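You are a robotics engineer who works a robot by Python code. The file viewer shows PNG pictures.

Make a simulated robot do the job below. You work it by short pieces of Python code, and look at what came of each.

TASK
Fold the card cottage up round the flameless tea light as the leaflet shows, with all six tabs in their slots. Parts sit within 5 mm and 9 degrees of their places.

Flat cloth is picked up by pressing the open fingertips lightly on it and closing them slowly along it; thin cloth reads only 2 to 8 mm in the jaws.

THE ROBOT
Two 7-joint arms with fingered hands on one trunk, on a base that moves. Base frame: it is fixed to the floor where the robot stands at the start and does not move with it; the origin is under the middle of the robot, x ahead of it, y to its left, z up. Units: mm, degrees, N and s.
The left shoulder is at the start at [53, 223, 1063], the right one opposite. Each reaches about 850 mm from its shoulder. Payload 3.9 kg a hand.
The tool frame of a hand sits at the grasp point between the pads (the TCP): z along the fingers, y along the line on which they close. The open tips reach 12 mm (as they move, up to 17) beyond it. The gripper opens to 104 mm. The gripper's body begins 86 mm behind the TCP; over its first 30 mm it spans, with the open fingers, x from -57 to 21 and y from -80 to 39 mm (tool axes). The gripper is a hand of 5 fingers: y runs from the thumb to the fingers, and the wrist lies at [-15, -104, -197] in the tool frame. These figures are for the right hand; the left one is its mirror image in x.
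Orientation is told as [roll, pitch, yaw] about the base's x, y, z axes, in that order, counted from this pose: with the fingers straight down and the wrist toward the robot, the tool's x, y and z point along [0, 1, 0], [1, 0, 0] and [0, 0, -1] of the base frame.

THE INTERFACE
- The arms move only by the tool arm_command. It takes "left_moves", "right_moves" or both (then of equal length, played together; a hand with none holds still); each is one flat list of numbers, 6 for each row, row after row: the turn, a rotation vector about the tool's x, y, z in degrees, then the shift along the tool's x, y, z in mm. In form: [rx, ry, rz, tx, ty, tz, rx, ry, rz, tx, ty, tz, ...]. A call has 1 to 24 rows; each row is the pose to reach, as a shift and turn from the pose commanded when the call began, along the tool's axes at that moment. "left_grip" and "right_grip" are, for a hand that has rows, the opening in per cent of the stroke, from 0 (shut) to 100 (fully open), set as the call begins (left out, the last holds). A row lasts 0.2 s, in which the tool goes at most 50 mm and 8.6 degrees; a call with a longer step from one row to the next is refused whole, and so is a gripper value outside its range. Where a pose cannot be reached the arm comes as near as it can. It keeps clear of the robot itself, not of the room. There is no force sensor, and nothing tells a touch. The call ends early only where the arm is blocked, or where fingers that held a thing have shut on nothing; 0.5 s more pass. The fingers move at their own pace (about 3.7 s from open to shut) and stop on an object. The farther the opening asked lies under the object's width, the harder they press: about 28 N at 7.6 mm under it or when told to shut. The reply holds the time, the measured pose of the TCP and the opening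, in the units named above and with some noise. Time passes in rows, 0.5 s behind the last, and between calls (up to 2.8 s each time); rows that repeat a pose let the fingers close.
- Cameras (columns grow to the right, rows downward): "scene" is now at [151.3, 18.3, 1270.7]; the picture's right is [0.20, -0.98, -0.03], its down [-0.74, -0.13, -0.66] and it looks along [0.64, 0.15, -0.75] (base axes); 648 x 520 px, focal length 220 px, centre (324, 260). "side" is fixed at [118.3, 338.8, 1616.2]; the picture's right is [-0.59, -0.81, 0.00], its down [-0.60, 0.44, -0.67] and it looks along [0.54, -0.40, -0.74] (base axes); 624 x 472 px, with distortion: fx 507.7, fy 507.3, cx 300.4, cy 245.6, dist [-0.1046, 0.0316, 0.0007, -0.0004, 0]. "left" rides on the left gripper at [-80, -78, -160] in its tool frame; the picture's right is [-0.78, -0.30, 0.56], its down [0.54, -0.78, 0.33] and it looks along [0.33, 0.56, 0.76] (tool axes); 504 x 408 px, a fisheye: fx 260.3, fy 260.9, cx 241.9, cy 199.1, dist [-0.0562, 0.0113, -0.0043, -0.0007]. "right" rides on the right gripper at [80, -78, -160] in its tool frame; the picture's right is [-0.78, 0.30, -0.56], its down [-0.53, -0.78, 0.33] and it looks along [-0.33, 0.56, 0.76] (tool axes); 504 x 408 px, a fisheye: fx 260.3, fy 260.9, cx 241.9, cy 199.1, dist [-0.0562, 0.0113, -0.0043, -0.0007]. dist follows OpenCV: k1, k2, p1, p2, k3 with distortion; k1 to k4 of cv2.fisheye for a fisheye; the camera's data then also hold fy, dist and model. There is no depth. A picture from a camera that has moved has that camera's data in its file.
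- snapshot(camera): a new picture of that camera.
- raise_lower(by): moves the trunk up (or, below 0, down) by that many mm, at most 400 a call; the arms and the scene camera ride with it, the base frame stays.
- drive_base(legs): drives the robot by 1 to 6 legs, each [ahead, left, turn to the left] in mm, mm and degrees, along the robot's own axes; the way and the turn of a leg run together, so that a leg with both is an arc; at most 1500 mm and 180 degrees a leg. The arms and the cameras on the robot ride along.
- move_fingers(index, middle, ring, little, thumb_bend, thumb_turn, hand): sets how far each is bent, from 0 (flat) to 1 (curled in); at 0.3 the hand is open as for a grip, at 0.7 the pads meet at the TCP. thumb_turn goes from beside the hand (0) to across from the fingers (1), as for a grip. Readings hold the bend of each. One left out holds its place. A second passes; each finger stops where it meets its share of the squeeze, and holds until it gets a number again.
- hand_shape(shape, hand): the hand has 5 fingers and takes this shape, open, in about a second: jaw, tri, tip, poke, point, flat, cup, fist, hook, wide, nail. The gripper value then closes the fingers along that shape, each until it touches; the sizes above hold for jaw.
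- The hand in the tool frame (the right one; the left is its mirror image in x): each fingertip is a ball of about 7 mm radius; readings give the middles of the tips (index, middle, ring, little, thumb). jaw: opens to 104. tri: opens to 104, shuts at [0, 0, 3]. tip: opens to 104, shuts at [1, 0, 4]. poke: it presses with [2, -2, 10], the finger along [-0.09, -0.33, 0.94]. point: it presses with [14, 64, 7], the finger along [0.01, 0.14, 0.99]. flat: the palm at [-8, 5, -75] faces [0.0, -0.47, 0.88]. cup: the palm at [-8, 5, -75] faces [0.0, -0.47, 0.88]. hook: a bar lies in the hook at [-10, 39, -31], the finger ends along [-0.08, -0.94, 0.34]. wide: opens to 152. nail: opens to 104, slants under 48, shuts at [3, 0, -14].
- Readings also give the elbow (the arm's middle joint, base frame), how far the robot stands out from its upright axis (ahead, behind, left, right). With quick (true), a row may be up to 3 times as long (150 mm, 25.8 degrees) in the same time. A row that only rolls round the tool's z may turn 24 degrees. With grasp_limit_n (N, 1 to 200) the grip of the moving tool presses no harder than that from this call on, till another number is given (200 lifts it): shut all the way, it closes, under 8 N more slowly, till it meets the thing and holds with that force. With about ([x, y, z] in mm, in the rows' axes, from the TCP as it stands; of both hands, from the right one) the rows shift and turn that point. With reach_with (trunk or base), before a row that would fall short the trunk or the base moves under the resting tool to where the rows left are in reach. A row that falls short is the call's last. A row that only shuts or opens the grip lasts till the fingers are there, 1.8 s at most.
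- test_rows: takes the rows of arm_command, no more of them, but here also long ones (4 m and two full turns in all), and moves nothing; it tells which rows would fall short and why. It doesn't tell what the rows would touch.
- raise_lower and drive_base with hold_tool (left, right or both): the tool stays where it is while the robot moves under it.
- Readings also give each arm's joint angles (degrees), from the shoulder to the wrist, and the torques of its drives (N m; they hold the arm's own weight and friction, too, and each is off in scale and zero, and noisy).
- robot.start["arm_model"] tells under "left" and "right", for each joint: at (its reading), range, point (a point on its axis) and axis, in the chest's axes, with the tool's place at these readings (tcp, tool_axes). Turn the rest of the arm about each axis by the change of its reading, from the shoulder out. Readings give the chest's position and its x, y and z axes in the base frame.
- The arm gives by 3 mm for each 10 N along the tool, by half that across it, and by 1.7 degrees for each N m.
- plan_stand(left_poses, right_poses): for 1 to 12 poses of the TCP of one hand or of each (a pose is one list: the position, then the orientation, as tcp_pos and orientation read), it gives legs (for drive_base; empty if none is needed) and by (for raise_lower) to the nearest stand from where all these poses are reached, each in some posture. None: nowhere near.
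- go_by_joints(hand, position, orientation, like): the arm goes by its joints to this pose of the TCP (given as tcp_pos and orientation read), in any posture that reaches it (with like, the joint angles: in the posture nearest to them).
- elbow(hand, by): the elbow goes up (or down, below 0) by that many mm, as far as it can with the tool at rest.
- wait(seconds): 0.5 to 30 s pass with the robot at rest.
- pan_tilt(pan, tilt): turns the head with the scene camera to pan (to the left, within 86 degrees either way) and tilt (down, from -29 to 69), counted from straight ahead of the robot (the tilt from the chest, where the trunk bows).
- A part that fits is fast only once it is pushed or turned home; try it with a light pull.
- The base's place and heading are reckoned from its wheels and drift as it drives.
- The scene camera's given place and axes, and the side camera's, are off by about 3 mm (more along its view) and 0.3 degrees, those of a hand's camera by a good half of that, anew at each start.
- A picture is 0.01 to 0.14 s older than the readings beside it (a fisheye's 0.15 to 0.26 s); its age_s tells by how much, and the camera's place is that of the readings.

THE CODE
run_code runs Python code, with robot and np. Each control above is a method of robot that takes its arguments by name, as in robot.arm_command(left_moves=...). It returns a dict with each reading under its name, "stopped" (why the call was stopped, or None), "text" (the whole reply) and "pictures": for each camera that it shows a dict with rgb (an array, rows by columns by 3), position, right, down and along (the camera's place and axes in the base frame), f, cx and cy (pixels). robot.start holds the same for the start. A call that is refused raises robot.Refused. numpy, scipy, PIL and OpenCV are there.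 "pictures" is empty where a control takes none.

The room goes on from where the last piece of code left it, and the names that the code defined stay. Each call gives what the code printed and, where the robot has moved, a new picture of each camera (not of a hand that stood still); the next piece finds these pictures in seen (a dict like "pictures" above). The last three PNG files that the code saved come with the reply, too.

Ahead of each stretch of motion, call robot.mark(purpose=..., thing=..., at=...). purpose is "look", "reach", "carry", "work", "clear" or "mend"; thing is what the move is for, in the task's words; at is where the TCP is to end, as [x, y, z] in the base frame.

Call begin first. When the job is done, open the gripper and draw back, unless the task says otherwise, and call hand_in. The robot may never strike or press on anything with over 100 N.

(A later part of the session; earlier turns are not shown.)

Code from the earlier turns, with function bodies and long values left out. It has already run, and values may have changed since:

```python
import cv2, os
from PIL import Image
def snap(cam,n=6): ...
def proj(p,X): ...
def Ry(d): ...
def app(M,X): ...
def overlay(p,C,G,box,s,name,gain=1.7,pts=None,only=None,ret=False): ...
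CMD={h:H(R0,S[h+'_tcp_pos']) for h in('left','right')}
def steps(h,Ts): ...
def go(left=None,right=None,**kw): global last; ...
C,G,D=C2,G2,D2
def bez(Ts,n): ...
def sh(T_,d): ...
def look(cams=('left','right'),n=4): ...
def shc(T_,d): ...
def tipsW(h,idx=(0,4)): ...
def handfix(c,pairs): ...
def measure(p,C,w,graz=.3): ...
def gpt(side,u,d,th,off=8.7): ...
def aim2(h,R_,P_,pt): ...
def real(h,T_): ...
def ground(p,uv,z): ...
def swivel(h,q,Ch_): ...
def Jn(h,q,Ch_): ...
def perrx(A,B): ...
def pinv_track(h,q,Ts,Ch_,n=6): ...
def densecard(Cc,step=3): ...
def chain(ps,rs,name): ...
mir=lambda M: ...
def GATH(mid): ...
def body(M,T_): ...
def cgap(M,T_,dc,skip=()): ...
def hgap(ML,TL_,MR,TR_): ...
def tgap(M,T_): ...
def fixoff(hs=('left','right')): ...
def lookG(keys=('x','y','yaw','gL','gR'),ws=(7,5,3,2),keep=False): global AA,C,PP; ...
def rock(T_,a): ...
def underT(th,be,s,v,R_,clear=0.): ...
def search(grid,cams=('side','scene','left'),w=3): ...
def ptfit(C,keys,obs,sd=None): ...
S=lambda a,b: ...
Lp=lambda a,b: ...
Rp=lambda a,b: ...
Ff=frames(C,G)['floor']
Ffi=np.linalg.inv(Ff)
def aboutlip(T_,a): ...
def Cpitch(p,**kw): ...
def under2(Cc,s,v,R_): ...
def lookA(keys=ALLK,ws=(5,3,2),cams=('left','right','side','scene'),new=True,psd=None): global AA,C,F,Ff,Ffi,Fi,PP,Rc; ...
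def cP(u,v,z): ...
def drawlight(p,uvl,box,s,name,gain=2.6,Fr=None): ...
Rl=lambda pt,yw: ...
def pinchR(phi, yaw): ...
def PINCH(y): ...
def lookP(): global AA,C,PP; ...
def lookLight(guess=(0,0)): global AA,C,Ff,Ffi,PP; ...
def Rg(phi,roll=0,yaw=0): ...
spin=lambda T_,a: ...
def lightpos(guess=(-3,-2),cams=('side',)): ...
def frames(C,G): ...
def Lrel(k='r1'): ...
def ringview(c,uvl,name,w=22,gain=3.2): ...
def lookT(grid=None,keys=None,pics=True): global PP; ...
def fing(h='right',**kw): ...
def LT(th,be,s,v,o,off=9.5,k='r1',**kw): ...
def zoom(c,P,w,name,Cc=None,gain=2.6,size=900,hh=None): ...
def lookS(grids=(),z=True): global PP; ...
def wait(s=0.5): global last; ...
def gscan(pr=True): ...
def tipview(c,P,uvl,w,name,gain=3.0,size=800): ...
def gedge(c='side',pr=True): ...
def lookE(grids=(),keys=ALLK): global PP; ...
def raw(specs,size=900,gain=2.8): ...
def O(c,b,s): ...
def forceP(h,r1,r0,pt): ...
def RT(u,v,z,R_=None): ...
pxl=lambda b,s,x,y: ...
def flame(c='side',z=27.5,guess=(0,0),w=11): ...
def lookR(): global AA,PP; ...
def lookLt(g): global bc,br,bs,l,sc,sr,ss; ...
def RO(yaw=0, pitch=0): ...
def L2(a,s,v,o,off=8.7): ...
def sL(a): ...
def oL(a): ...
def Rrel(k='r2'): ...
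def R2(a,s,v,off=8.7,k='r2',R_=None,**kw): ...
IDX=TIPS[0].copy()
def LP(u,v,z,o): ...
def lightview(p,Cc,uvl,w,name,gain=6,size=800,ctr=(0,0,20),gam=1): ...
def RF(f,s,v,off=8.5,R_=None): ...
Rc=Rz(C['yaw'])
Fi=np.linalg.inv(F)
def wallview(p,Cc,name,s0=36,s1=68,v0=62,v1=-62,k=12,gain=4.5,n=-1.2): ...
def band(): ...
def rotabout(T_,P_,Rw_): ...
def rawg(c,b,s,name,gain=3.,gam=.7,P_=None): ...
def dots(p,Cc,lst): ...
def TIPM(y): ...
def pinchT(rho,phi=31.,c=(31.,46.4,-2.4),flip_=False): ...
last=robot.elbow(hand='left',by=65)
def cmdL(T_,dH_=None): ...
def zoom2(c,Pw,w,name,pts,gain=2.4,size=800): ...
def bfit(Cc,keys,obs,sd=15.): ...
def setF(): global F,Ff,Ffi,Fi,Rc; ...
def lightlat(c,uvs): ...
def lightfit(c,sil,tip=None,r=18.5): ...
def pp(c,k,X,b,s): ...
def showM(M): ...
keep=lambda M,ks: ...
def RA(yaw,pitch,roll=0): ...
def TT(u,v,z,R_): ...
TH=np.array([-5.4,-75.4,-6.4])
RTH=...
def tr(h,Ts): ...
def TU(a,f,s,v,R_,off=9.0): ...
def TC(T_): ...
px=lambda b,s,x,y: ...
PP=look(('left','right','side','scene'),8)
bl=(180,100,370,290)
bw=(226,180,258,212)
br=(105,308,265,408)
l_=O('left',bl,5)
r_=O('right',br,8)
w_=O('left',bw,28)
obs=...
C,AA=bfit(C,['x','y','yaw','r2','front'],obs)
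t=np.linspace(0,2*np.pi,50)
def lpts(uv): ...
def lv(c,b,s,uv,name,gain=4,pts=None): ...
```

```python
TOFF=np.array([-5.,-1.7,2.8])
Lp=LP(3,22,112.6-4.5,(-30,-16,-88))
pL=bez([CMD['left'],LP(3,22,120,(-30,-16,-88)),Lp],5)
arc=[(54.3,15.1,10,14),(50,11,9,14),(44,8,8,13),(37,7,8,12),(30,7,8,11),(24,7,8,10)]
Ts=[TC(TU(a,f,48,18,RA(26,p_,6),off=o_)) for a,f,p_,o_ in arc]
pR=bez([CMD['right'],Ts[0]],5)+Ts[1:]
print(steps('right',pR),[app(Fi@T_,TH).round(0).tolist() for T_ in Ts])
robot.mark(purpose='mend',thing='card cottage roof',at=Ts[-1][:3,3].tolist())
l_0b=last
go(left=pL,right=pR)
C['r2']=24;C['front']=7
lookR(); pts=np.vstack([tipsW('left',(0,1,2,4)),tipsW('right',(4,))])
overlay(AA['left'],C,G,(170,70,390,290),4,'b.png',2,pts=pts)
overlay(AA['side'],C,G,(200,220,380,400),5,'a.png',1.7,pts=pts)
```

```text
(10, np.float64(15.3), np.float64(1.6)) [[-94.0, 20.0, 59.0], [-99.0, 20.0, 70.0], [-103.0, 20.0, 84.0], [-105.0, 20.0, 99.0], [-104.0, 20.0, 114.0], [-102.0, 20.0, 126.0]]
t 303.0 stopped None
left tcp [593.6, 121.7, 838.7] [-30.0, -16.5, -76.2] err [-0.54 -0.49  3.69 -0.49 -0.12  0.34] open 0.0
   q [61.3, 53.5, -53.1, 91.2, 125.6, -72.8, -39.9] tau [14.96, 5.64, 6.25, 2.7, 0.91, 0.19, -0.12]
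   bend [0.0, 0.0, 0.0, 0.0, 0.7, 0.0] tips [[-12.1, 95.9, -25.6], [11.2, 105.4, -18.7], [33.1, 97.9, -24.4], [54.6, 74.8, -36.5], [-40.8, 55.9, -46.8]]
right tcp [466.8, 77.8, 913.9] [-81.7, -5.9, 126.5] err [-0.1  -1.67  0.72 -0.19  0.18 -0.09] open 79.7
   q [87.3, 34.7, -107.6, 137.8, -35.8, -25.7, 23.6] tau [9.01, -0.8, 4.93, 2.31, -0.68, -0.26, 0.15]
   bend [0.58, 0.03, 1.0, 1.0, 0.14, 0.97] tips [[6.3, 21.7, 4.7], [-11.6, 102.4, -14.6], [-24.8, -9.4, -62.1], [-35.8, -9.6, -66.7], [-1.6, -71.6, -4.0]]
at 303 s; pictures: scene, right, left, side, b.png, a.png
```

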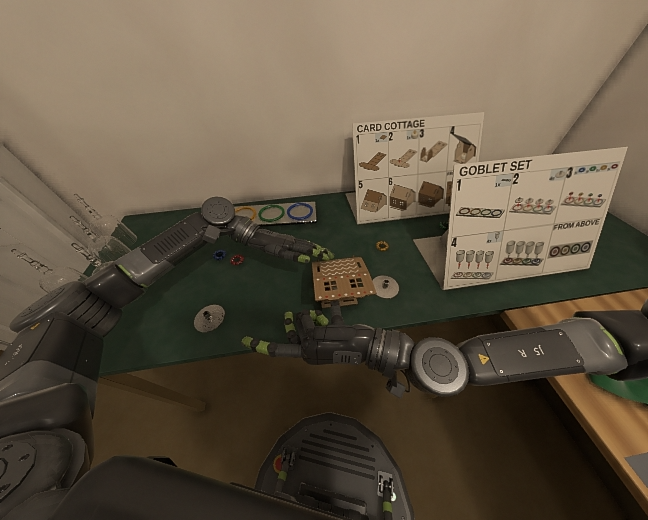

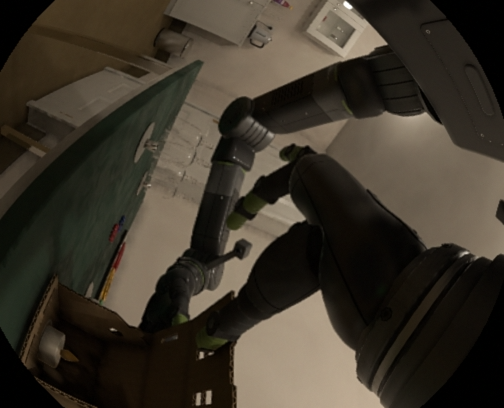

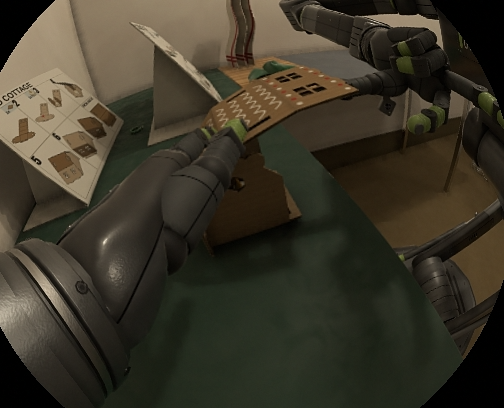

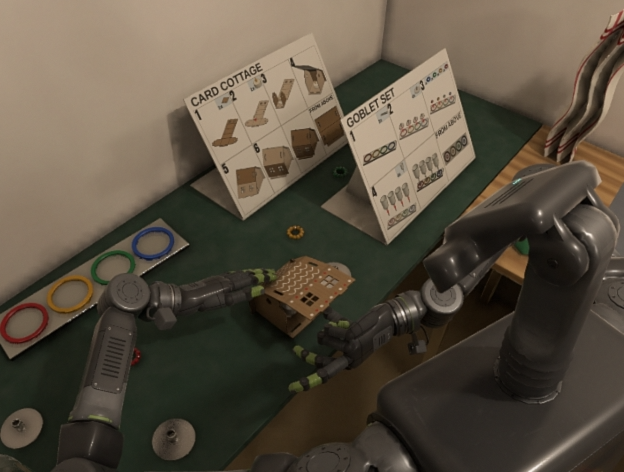

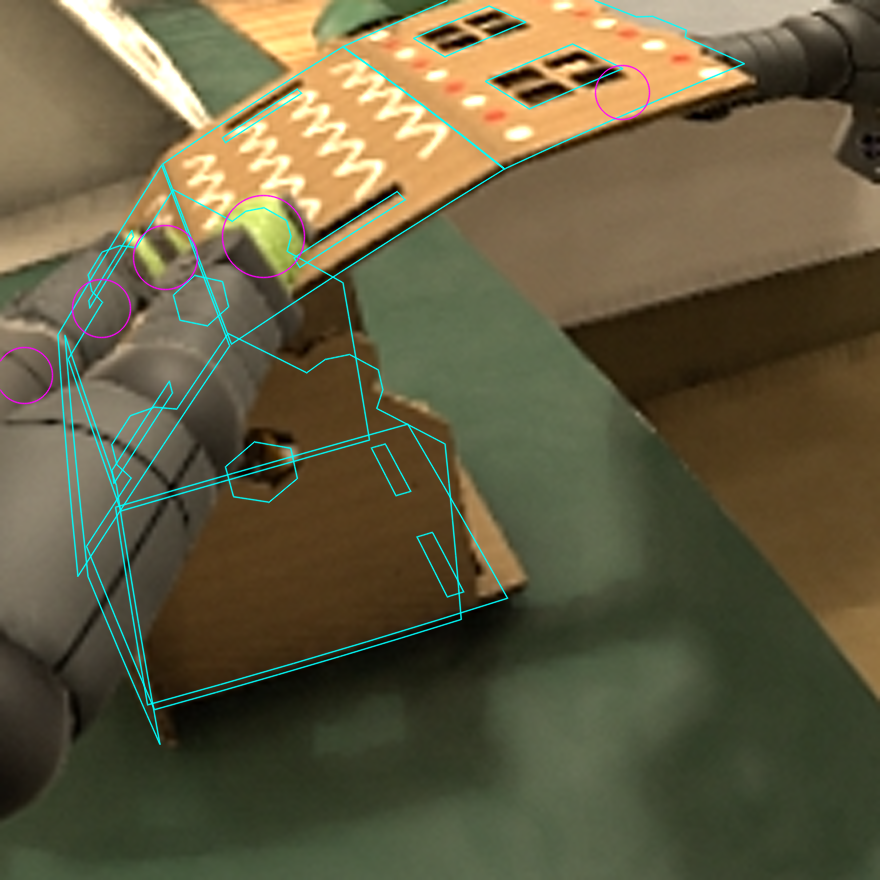

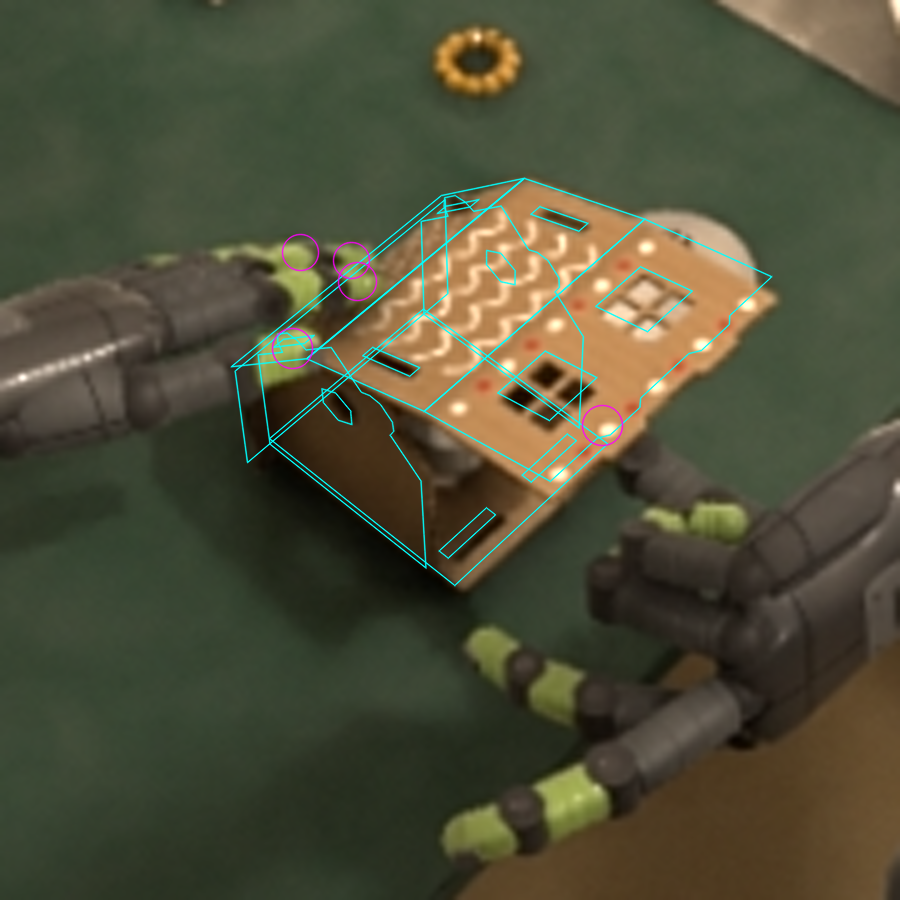

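```python
PP=look(('left','right','side','scene'),14)
bs=(240,245,365,350); rawg('side',bs,9,'a.png',gain=1.8,gam=.75)
bl=(190,60,370,260); rawg('left',bl,5,'b.png',gain=2.2,gam=.65)
br=(10,268,160,408); rawg('right',br,7,'c.png',gain=4,gam=.6)
print(forceP('left',last,l_0b,IDX))
```

```text
(array([ 0.4, -0.8,  0.3]), array([0.3, 0.9, 0.4]))
at 303 s; pictures: a.png, b.png, c.png
```

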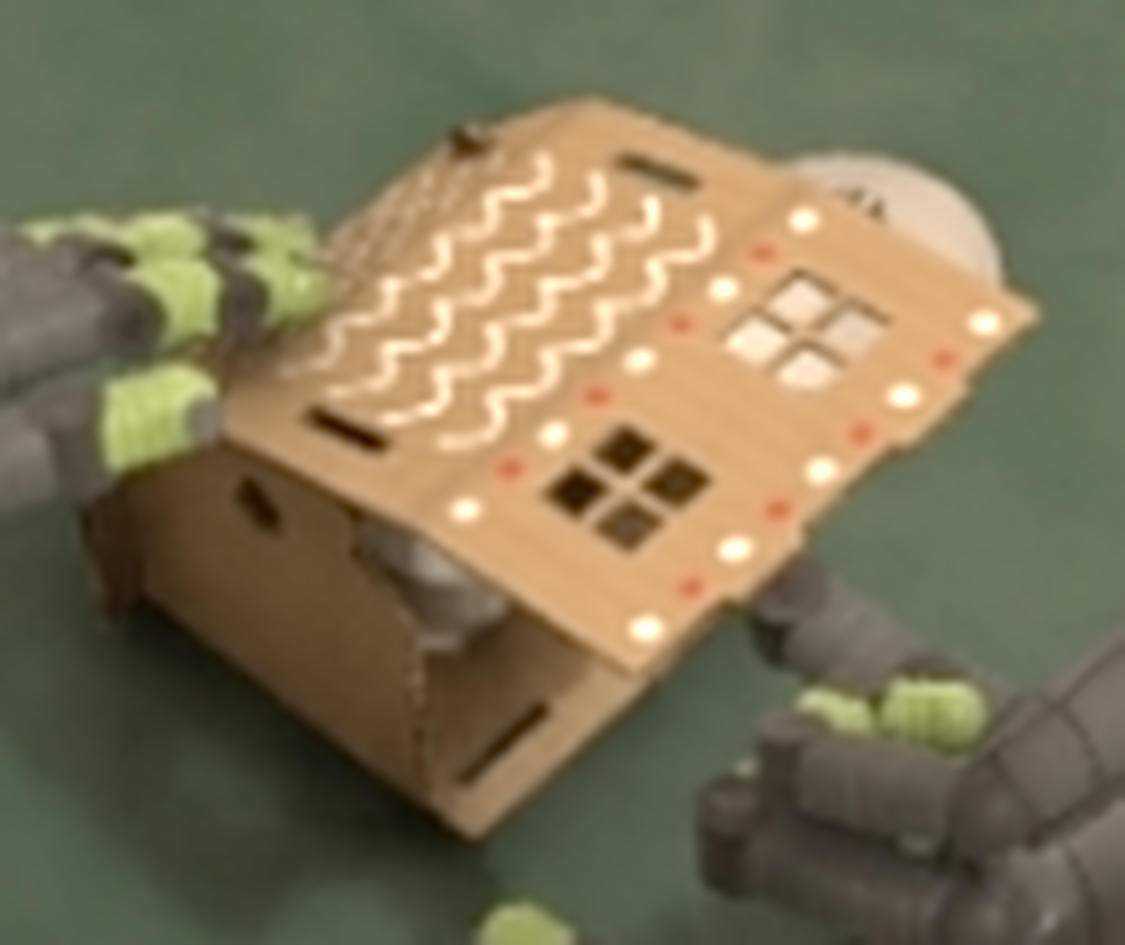

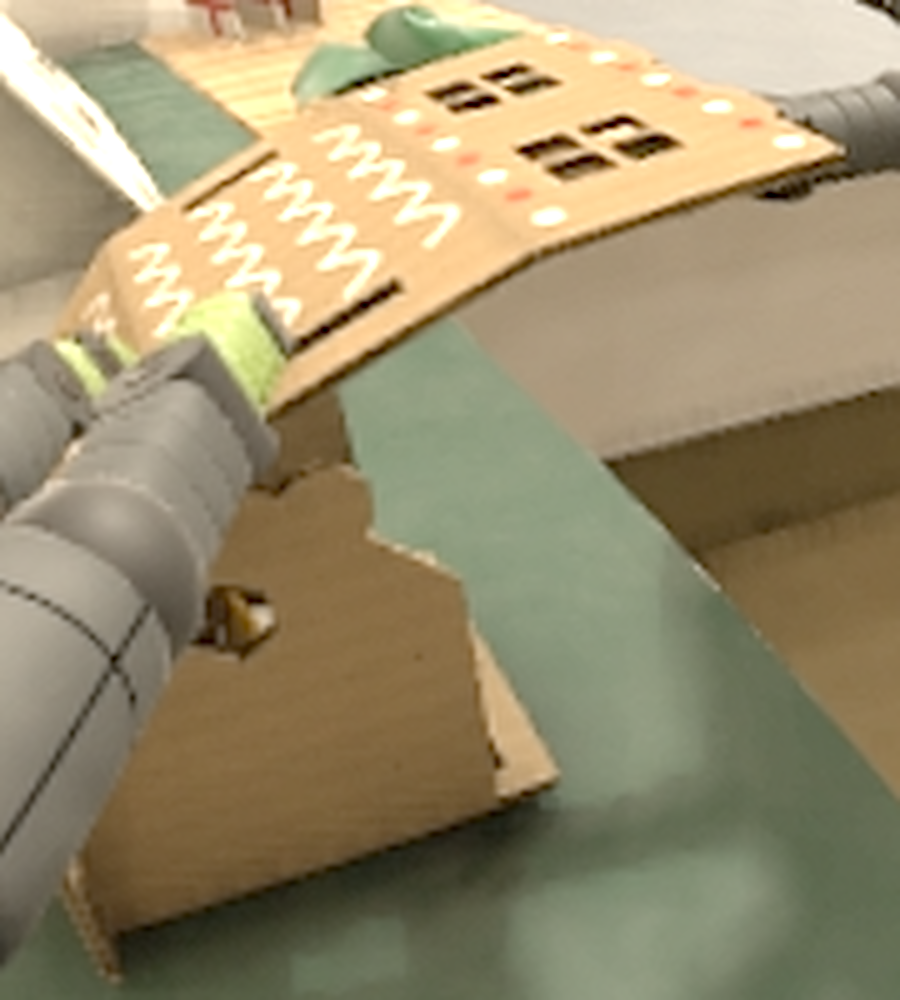

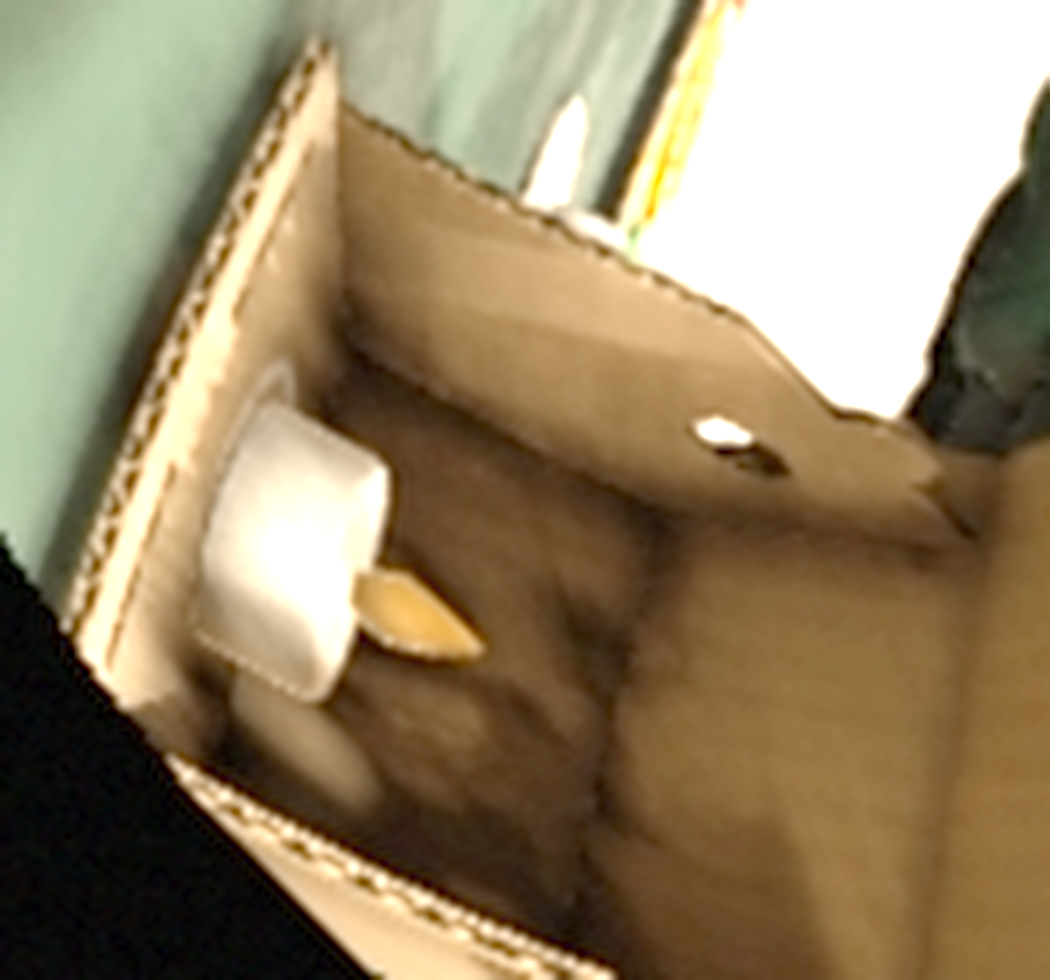

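```python
s_=O('side',bs,9); l_=O('left',bl,5); r_=O('right',br,7)
obs=[s_('front',(6.7,v,-1.2),x,y) for v,x,y in [(48.3,465,509),(24.2,553,434),(0,639,360),(-24.2,722,288),(-48.3,803,219)]]
obs+=[s_('front',(52.8,v,-1.2),x,y) for v,x,y in [(48.3,646,628),(24.2,735,549),(0,820,471),(-24.2,903,396),(-48.3,984,322)]]
obs+=[s_('r2',(0,-57.5,-1.2),594,94),s_('floor',(-56.5,44.2,1.2),473,840),s_('back',(0,57.5,0),107,625)]
obs+=[l_('front',(52.8,v,-1.2),x,y) for v,x,y in [(48.3,790,141),(24.2,717,107),(0,656,79),(-24.2,604,57)]]
obs+=[l_('front',(6.7,v,-1.2),x,y) for v,x,y in [(48.3,548,216),(24.2,492,177),(0,445,145),(-24.2,407,118),(-48.3,374,95)]]
obs+=[l_('floor',(-56.5,44.2,1.2),560,780),l_('gL',(59,42.6,-1.2),460,580),l_('back',(0,57.5,0),116,981),l_('r2',(0,-57.5,-1.2),108,238)]
obs+=[r_('floor',(-56.5,44.2,0),318,42),r_('floor',(-42.6,44.2,2.4),343,103),r_('gL',(65.3,0,0),742,447),r_('gL',(59,42.6,0),738,318),r_('back',(60,43,1.2),668,520),r_('back',(1.2,43,1.2),350,348),r_('r2',(0,43,1.6),972,538)]
C['onlip']=1; C['pitch']=3.
C,AA=bfit(C,['x','y','yaw','r2','front','pitch'],obs); setF()
lightfit('right',[(px(br,7,335,430),1),(px(br,7,255,672),-1)],tip=px(br,7,487,652))
lightfit('left',[],tip=px(bl,5,232,595))
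print([PP[c].get('age_s') for c in PP])
print('R thumb cam',app(Fi,tipsW('right',(4,))).round(1),'cmd',app(Fi@CMD['right'],TH).round(1)); print('L tips',app(Ffi,tipsW('left',(0,1,2,3,4))).round(1).tolist(),'cmd idx',app(Fi@CMD['left'],IDX).round(1))
```

```text
{'x': 603.1, 'y': 15.3, 'yaw': 10.3, 'r2': 28.2, 'front': 11.6, 'pitch': 3.3} [-0.2 -0.1 -0.1 -0.1 -0.   0.   0.1  0.1  0.2  0.1 -0.4 -0.2 -0.4 -0.2 -0.2 -0.1 -0.  -0.1  0.1  0.1  0.1  0.5  0.5 -0.1 -0.1 -0.4 -0.2  0.1  0.1  0.1  0.1
  0.1 -0.  -0.1 -0.1  0.2  0.  -0.   0.2 -0.2  0.  -0.1  0.   0.  -0.1 -0.5  1.1  0.5 -0.4 -0.9 -0.9  0.5  0.3  0.2 -0.7  0.8 -0.6 -1.1  0.4 -0.6  0.  -1.
 -0.5  0.6  0.9  0.8]
  n [-0.27  0.96] offset -2.08
  n [-0.12  0.99] offset -4.3
  n [-0.2   0.98] offset -3.13
  n [ 1.   -0.01] offset -2.65
[0.21, 0.169, 0.048, 0.026]
R thumb cam [[-99.5  19.8 125. ]] cmd [-94.   17.2 126. ]
L tips [[6.9, 21.3, 107.6], [25.3, 8.1, 94.6], [47.2, 14.8, 88.0], [70.9, 38.3, 82.5], [-11.2, 68.1, 126.4]] cmd idx [ 16.   23.  101.1]
at 303 s; pictures: none, as the robot has not moved
```

```python
lightview(AA['side'],C,(-2.7,-3.7),24,'a.png',gain=3.5,size=800)
lightview(AA['right'],C,(-2.7,-3.7),40,'b.png',gain=3,size=800)
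lightview(AA['left'],C,(-2.7,-3.7),25,'c.png',gain=4,size=800)
```

```text
at 303 s; pictures: a.png, b.png, c.png
```

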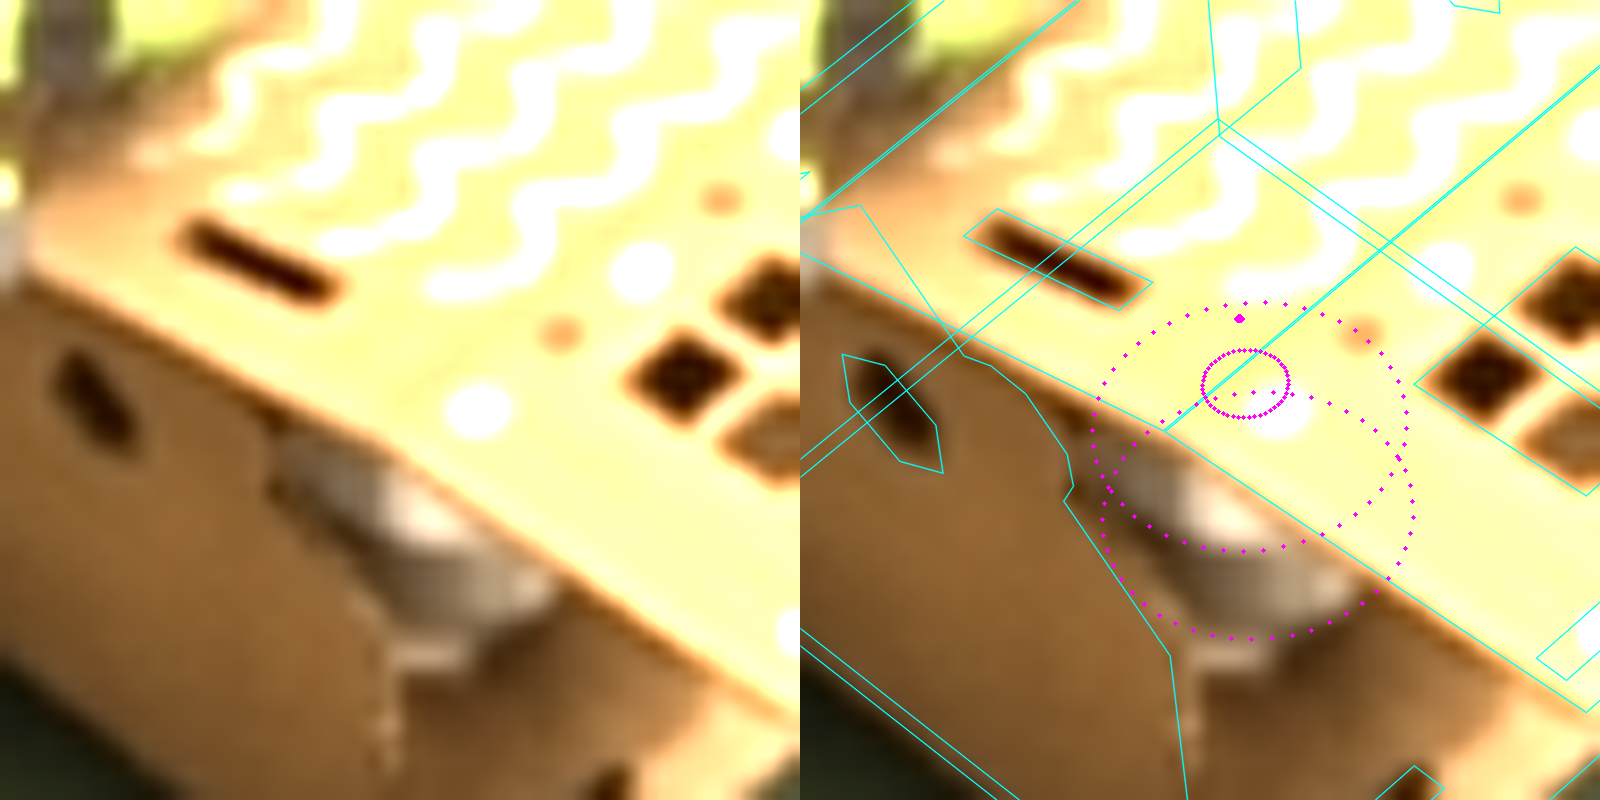

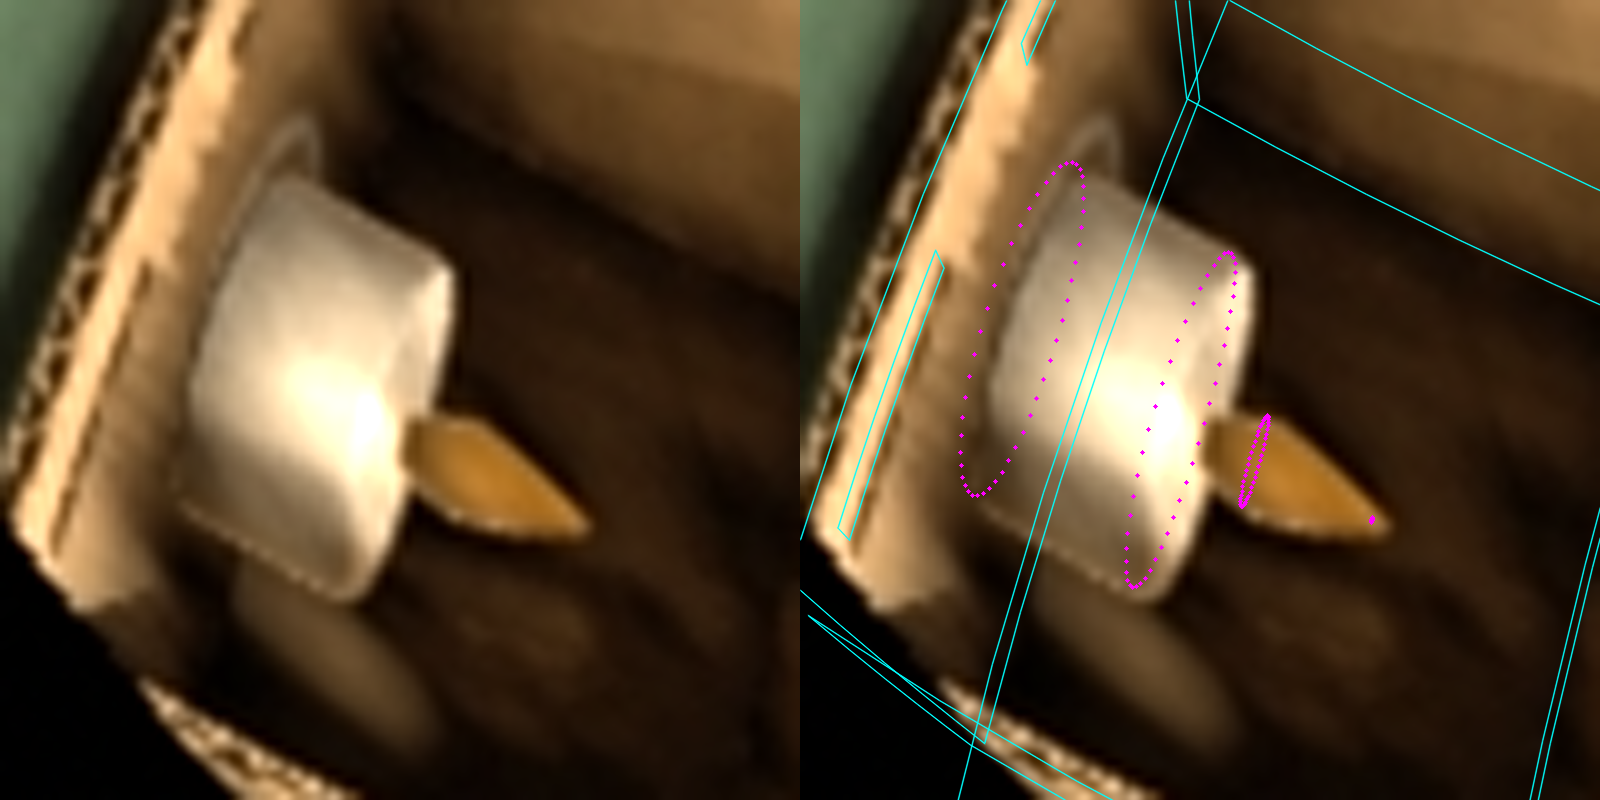

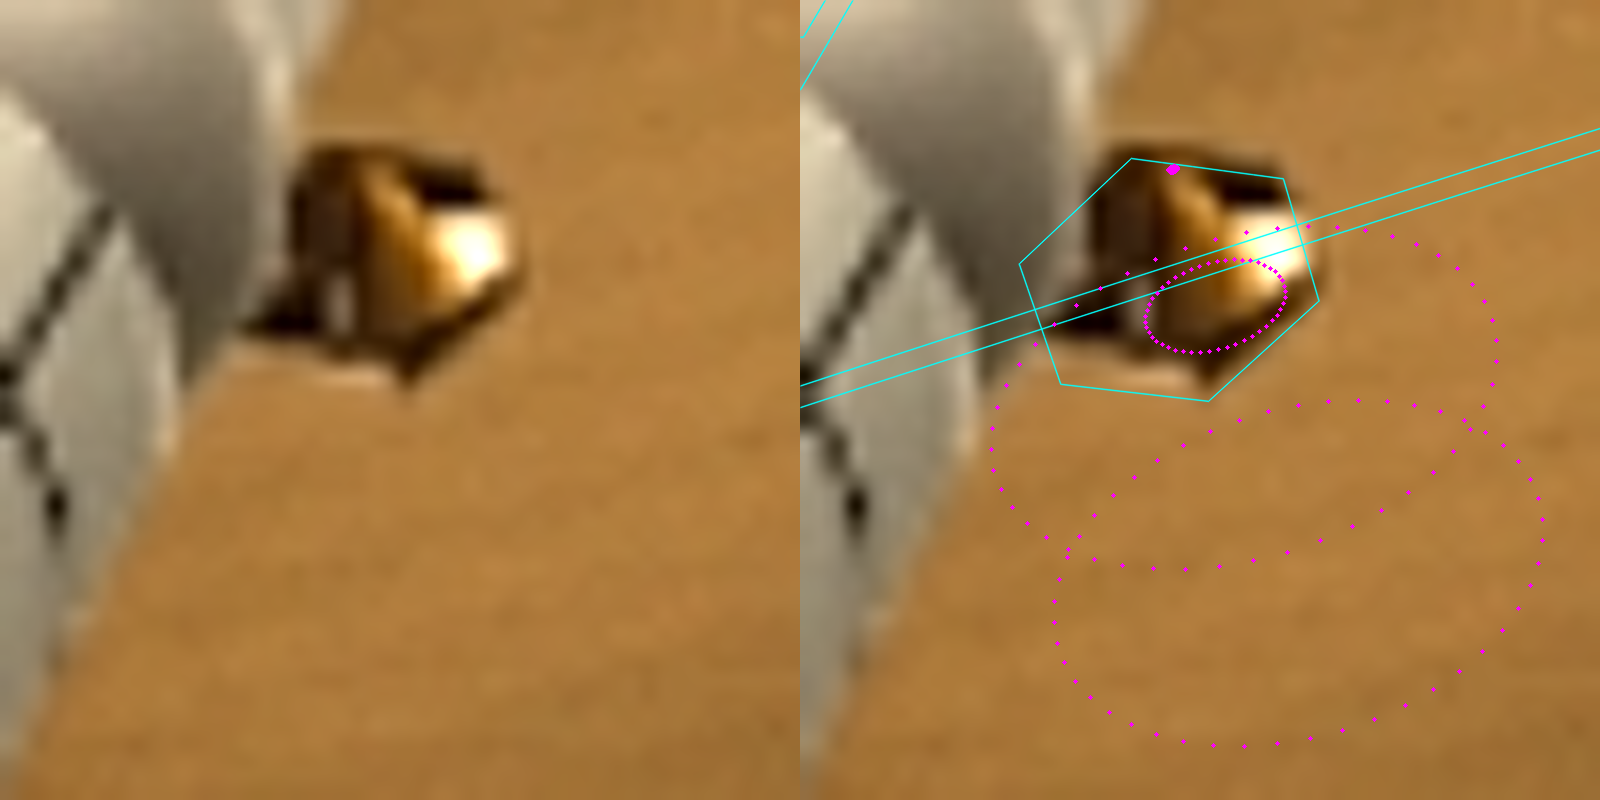

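```python
TH=np.array(last['right_fingertips'][4])
rid=frames(C,G)['r2'][:3,3]; p0=app(shc(CMD['right'],TOFF),TH); base=CMD['right'].copy()
def arcT(a): return sh(base,rid+Rc@Ry(a)@Rc.T@(p0-rid)-p0)
angs=[2.5,6,9.5,12.5,14,12.5,9.5,6.5,3.5,1,-1.5,-4]
pR=[arcT(a) for a in angs]; print([app(Fi@T_,TH).round(0).tolist() for T_ in pR])
go(right=pR)
PP=look(('left','right','side','scene'),10)
bs=(240,245,365,350); rawg('side',bs,9,'a.png',gain=1.8,gam=.75)
bl=(190,60,370,260); rawg('left',bl,5,'b.png',gain=2.2,gam=.65)
br=(10,268,160,408); rawg('right',br,7,'c.png',gain=4,gam=.6)
```

```text
[[-93.0, 22.0, 127.0], [-92.0, 22.0, 133.0], [-90.0, 22.0, 139.0], [-88.0, 22.0, 145.0], [-87.0, 22.0, 147.0], [-88.0, 22.0, 145.0], [-90.0, 22.0, 139.0], [-91.0, 22.0, 134.0], [-93.0, 22.0, 129.0], [-94.0, 22.0, 124.0], [-95.0, 22.0, 120.0], [-95.0, 22.0, 115.0]]
t 305.9 stopped None
left tcp [593.3, 121.4, 838.4] [-30.0, -16.2, -76.6] err [-0.84 -0.79  3.39 -0.19 -0.05 -0.06] open 96.0
   q [61.4, 53.1, -53.3, 90.7, 125.4, -73.3, -40.0] tau [15.48, 5.23, 6.62, 2.83, 1.09, 0.27, -0.08]
   bend [0.0, 0.0, 0.0, 0.0, 0.7, 0.0] tips [[-12.1, 95.9, -25.6], [11.2, 105.4, -18.7], [33.1, 97.9, -24.4], [54.6, 74.8, -36.5], [-40.8, 55.9, -46.8]]
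right tcp [466.9, 78.6, 906.6] [-81.8, -5.8, 126.3] err [ 1.02 -0.68  0.81 -0.21  0.04 -0.3 ] open 80.6
   q [85.4, 34.5, -107.5, 136.8, -37.4, -25.1, 23.4] tau [9.16, -0.85, 4.95, 2.59, -0.52, -0.22, 0.14]
   bend [0.58, 0.03, 1.0, 1.0, 0.08, 0.97] tips [[6.3, 21.7, 4.7], [-11.6, 102.4, -14.6], [-24.8, -9.4, -62.1], [-35.8, -9.6, -66.7], [-1.1, -72.4, -4.8]]
at 306 s; pictures: scene, right, left, side, a.png, b.png, c.png
```

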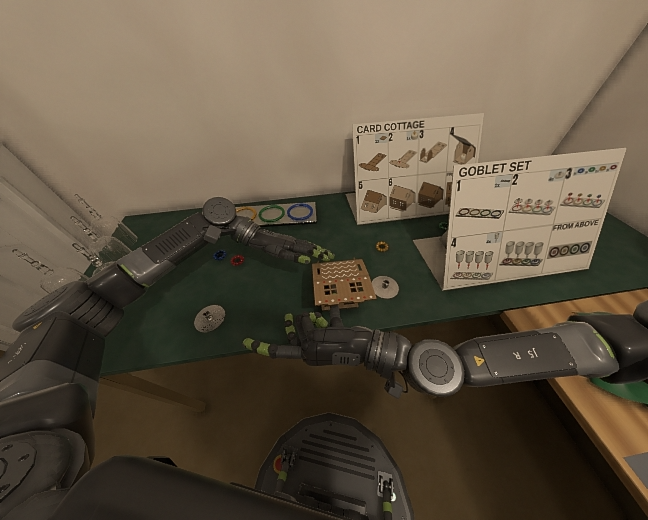

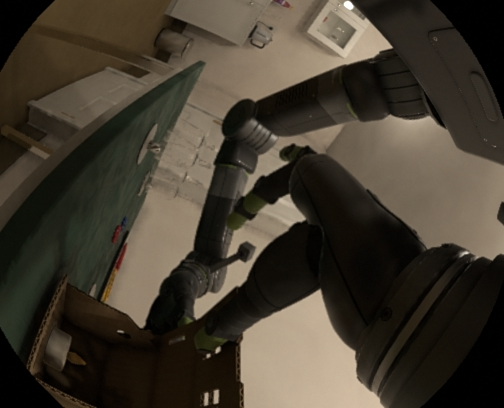

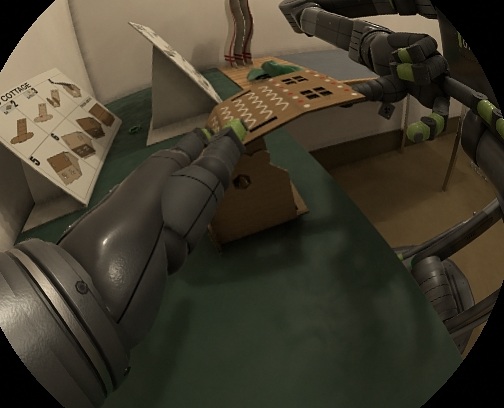

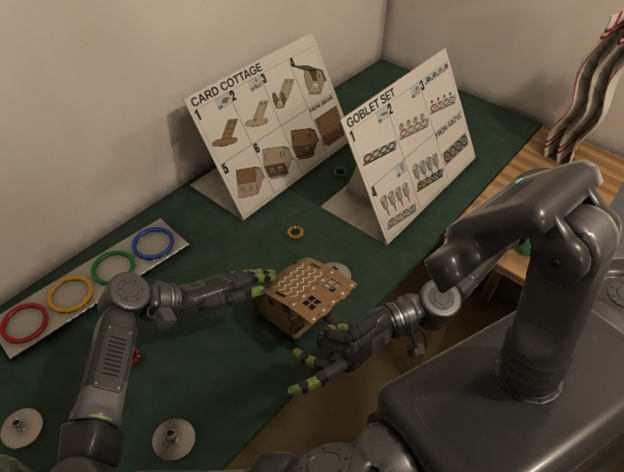

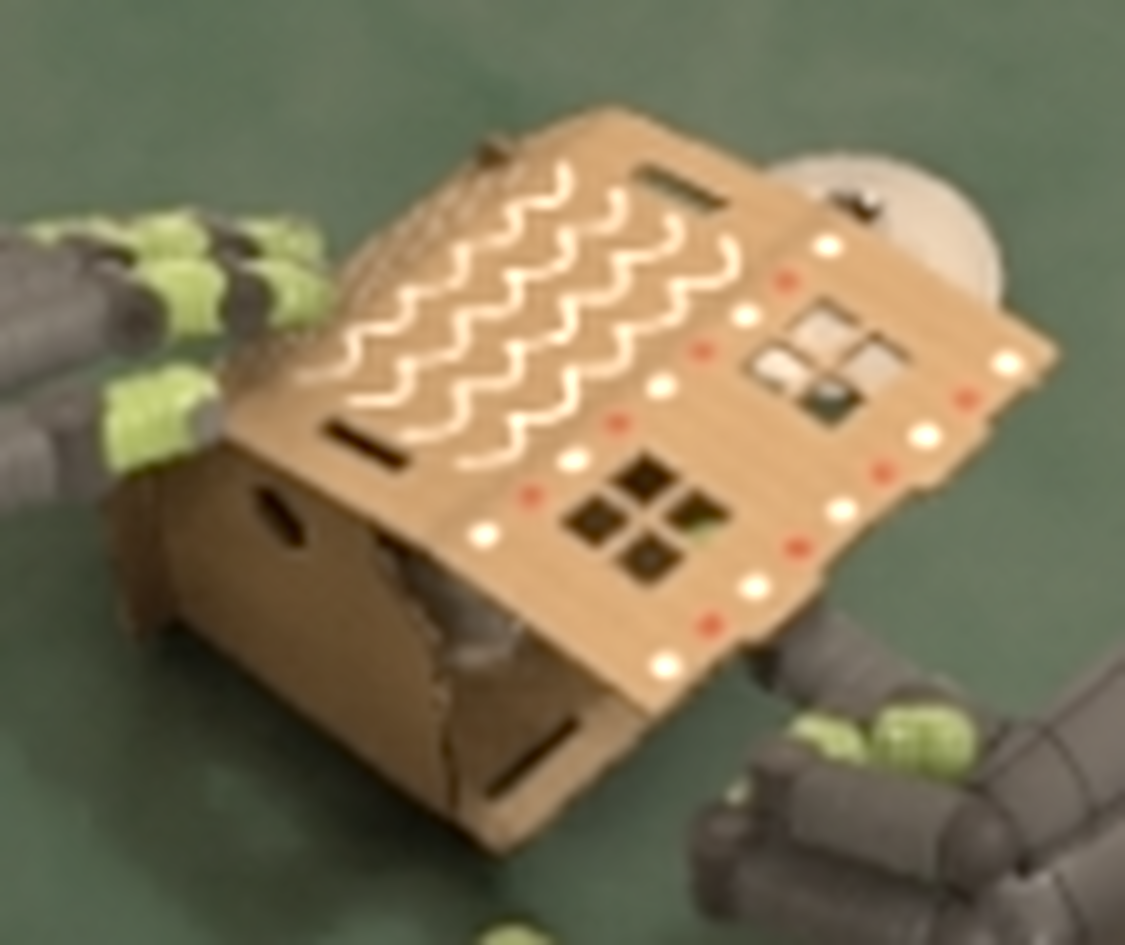

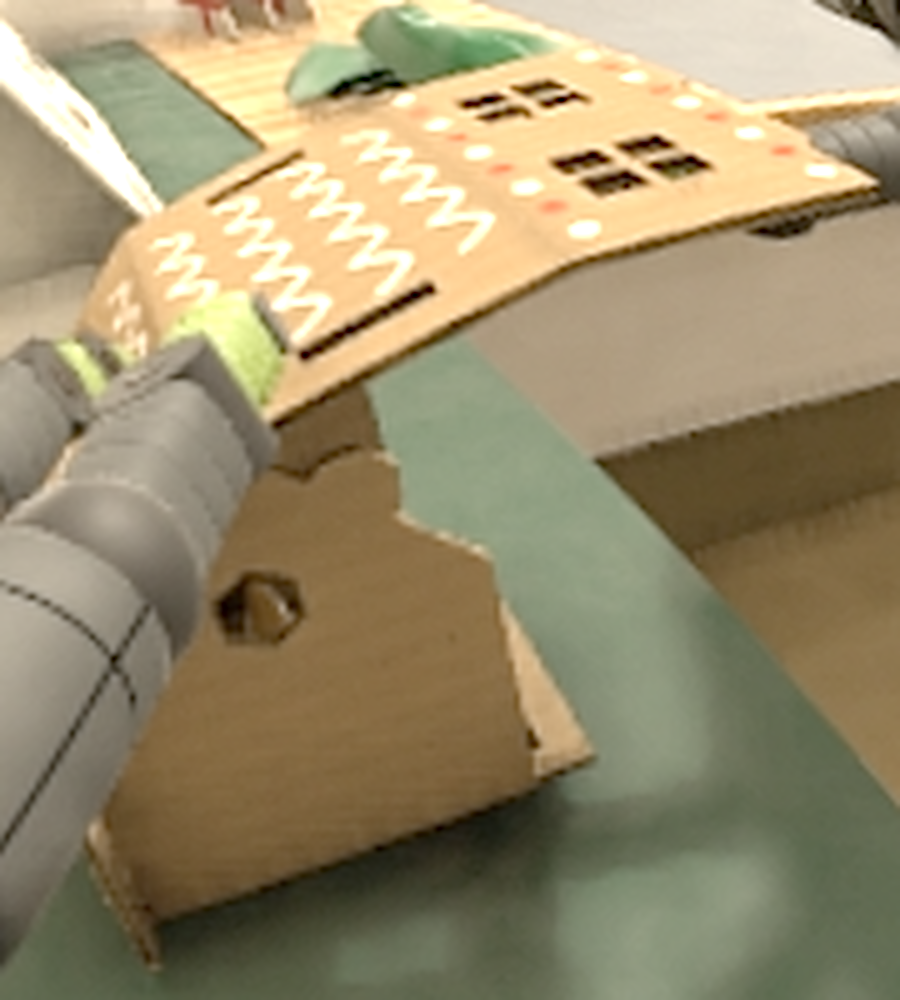

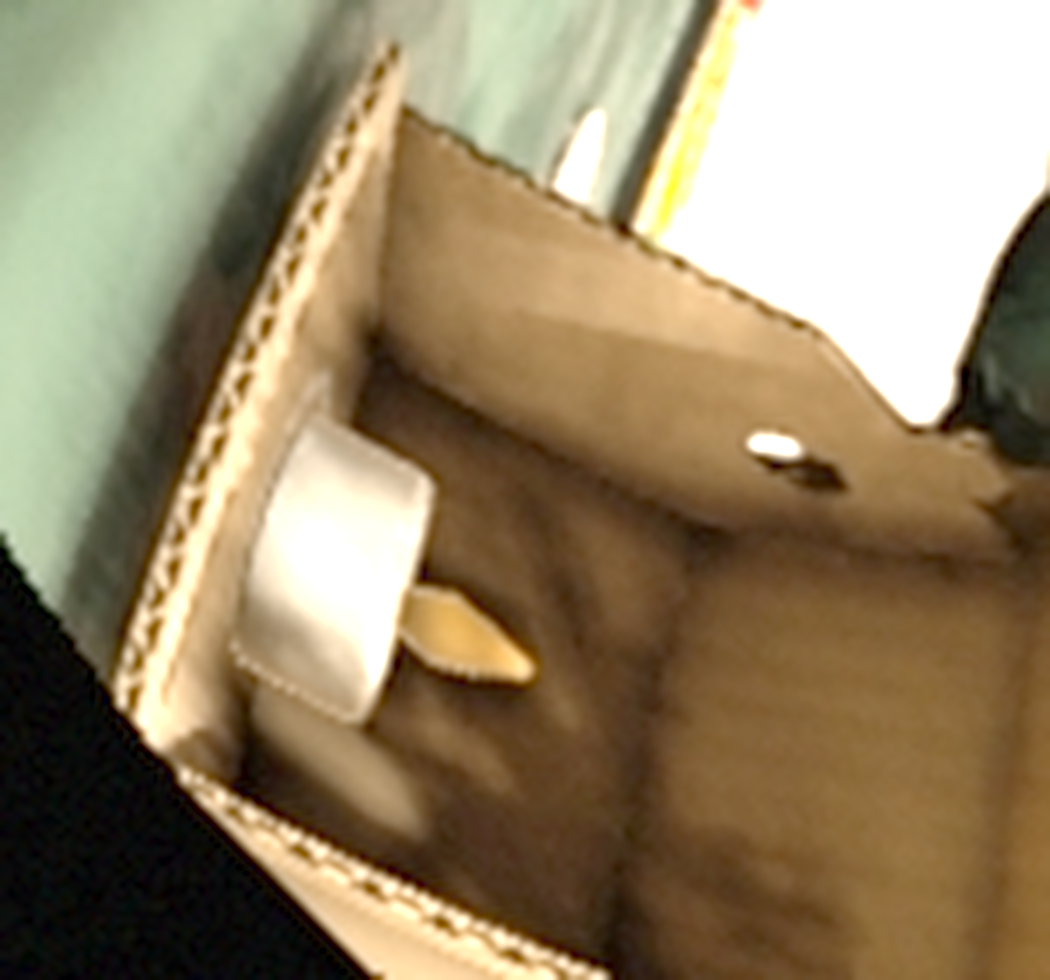

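```python
obs=[s_('front',(6.7,v,-1.2),x,y) for v,x,y in [(48.3,484,534),(24.2,573,459),(0,660,386),(-24.2,745,315),(-48.3,828,246)]]
obs+=[s_('front',(52.8,v,-1.2),x,y) for v,x,y in [(48.3,664,666),(24.2,754,587),(0,842,510),(-24.2,925,435),(-48.3,1007,363)]]
obs+=[s_('r2',(0,-57.5,-1.2),613,103),s_('floor',(-56.5,44.2,1.2),500,855),s_('back',(0,57.5,0),135,638)]
obs+=[l_('front',(52.8,v,-1.2),x,y) for v,x,y in [(48.3,822,171),(24.2,749,133),(0,688,102),(-24.2,634,77)]]
obs+=[l_('front',(6.7,v,-1.2),x,y) for v,x,y in [(48.3,584,229),(24.2,527,187),(0,478,152),(-24.2,438,124),(-48.3,404,100)]]
obs+=[l_('floor',(-56.5,44.2,1.2),597,758),l_('gL',(59,42.6,-1.2),490,560),l_('back',(0,57.5,0),156,969),l_('r2',(0,-57.5,-1.2),133,226),l_('gL',(65.3,0,-1.2),260,608)]
obs+=[r_('floor',(-56.5,44.2,0),395,42),r_('floor',(-42.6,44.2,2.4),403,106),r_('gL',(65.3,0,0),797,461),r_('gL',(59,42.6,0),815,326),r_('back',(60,43,1.2),706,532),r_('back',(1.2,43,1.2),376,360),r_('r2',(0,43,1.6),1030,552)]
C,AA=bfit(C,['x','y','yaw','r2','front','pitch'],obs); setF()
lightfit('right',[(px(br,7,375,442),1),(px(br,7,295,690),-1)],tip=px(br,7,540,672))
print('R thumb cam',app(Fi,tipsW('right',(4,))).round(1),'cmd',app(Fi@CMD['right'],TH).round(1)); Lrel('r1')
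print(app(np.linalg.inv(frames(C,G)['front']),tipsW('right',(4,))))
```

```text
{'x': 594.5, 'y': 13.2, 'yaw': 9.3, 'r2': 33.7, 'front': 11.8, 'pitch': 5.5} [-0.2 -0.2 -0.1 -0.   0.   0.   0.1  0.1  0.2  0.2 -0.5 -0.3 -0.4 -0.2 -0.4 -0.1 -0.1  0.   0.1  0.1  0.6  0.4  0.3 -0.3  0.   0.1 -0.2 -0.1  0.2  0.   0.2
  0.1  0.4  0.1 -0.3 -0.2 -0.1 -0.1  0.3  0.   0.3  0.   0.2  0.2 -0.6 -0.6  1.2  0.3 -0.6 -1.2 -1.4  0.5  0.3  0.7 -0.6  0.3 -0.2  0.8 -0.5 -1.3  0.9 -0.1
 -0.1 -0.8 -0.4 -0.1  0.9  0.8]
  n [-0.29  0.96] offset -2.54
  n [-0.14  0.99] offset -4.04
  n [-0.22  0.98] offset -3.29
R thumb cam [[-91.   17.7 117.9]] cmd [-86.8  20.8 114.9]
L tips in r1 [[56.3, 22.0, -10.4], [34.1, 9.0, -15.1], [14.5, 16.0, -26.6], [82.8, 68.6, -9.5]]
[[40.55 17.7  12.03]]
at 306 s; pictures: none, as the robot has not moved
```

```python
base=CMD['right'].copy()
pR=[shc(base,d) for d in [(-2.5,0,-3),(-5,0,-6.5),(-7.5,0,-10),(-10,0,-14),(-10.5,0,-19),(-10.5,0,-25),(-10,0,-31)]]
go(right=pR)
PP=look(('left','right','side','scene'),8)
rawg('side',bs,9,'a.png',gain=1.8,gam=.75)
rawg('left',bl,5,'b.png',gain=2.2,gam=.65)
```

```text
t 307.8 stopped None
left tcp [593.6, 121.4, 839.0] [-30.0, -16.3, -76.6] err [-0.54 -0.79  3.99 -0.29 -0.07 -0.06] open 96.0
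   q [62.5, 53.6, -54.6, 90.9, 126.2, -72.7, -40.3] tau [14.6, 5.05, 6.52, 2.22, 1.11, 0.36, -0.16]
   bend [0.0, 0.0, 0.0, 0.0, 0.7, 0.0] tips [[-12.1, 95.9, -25.6], [11.2, 105.4, -18.7], [33.1, 97.9, -24.4], [54.6, 74.8, -36.5], [-40.8, 55.9, -46.8]]
right tcp [457.5, 75.0, 875.2] [-81.8, -5.8, 126.3] err [ 1.49 -2.67  0.41 -0.21  0.04 -0.3 ] open 80.6
   q [78.9, 35.4, -108.2, 135.5, -43.6, -24.3, 22.5] tau [7.55, -0.91, 4.56, 2.96, -0.64, -0.19, 0.14]
   bend [0.58, 0.03, 1.0, 1.0, 0.08, 0.97] tips [[6.3, 21.7, 4.7], [-11.6, 102.4, -14.6], [-24.8, -9.4, -62.1], [-35.8, -9.6, -66.7], [-1.1, -72.4, -4.8]]
at 308 s; pictures: scene, right, side, a.png, b.png
```

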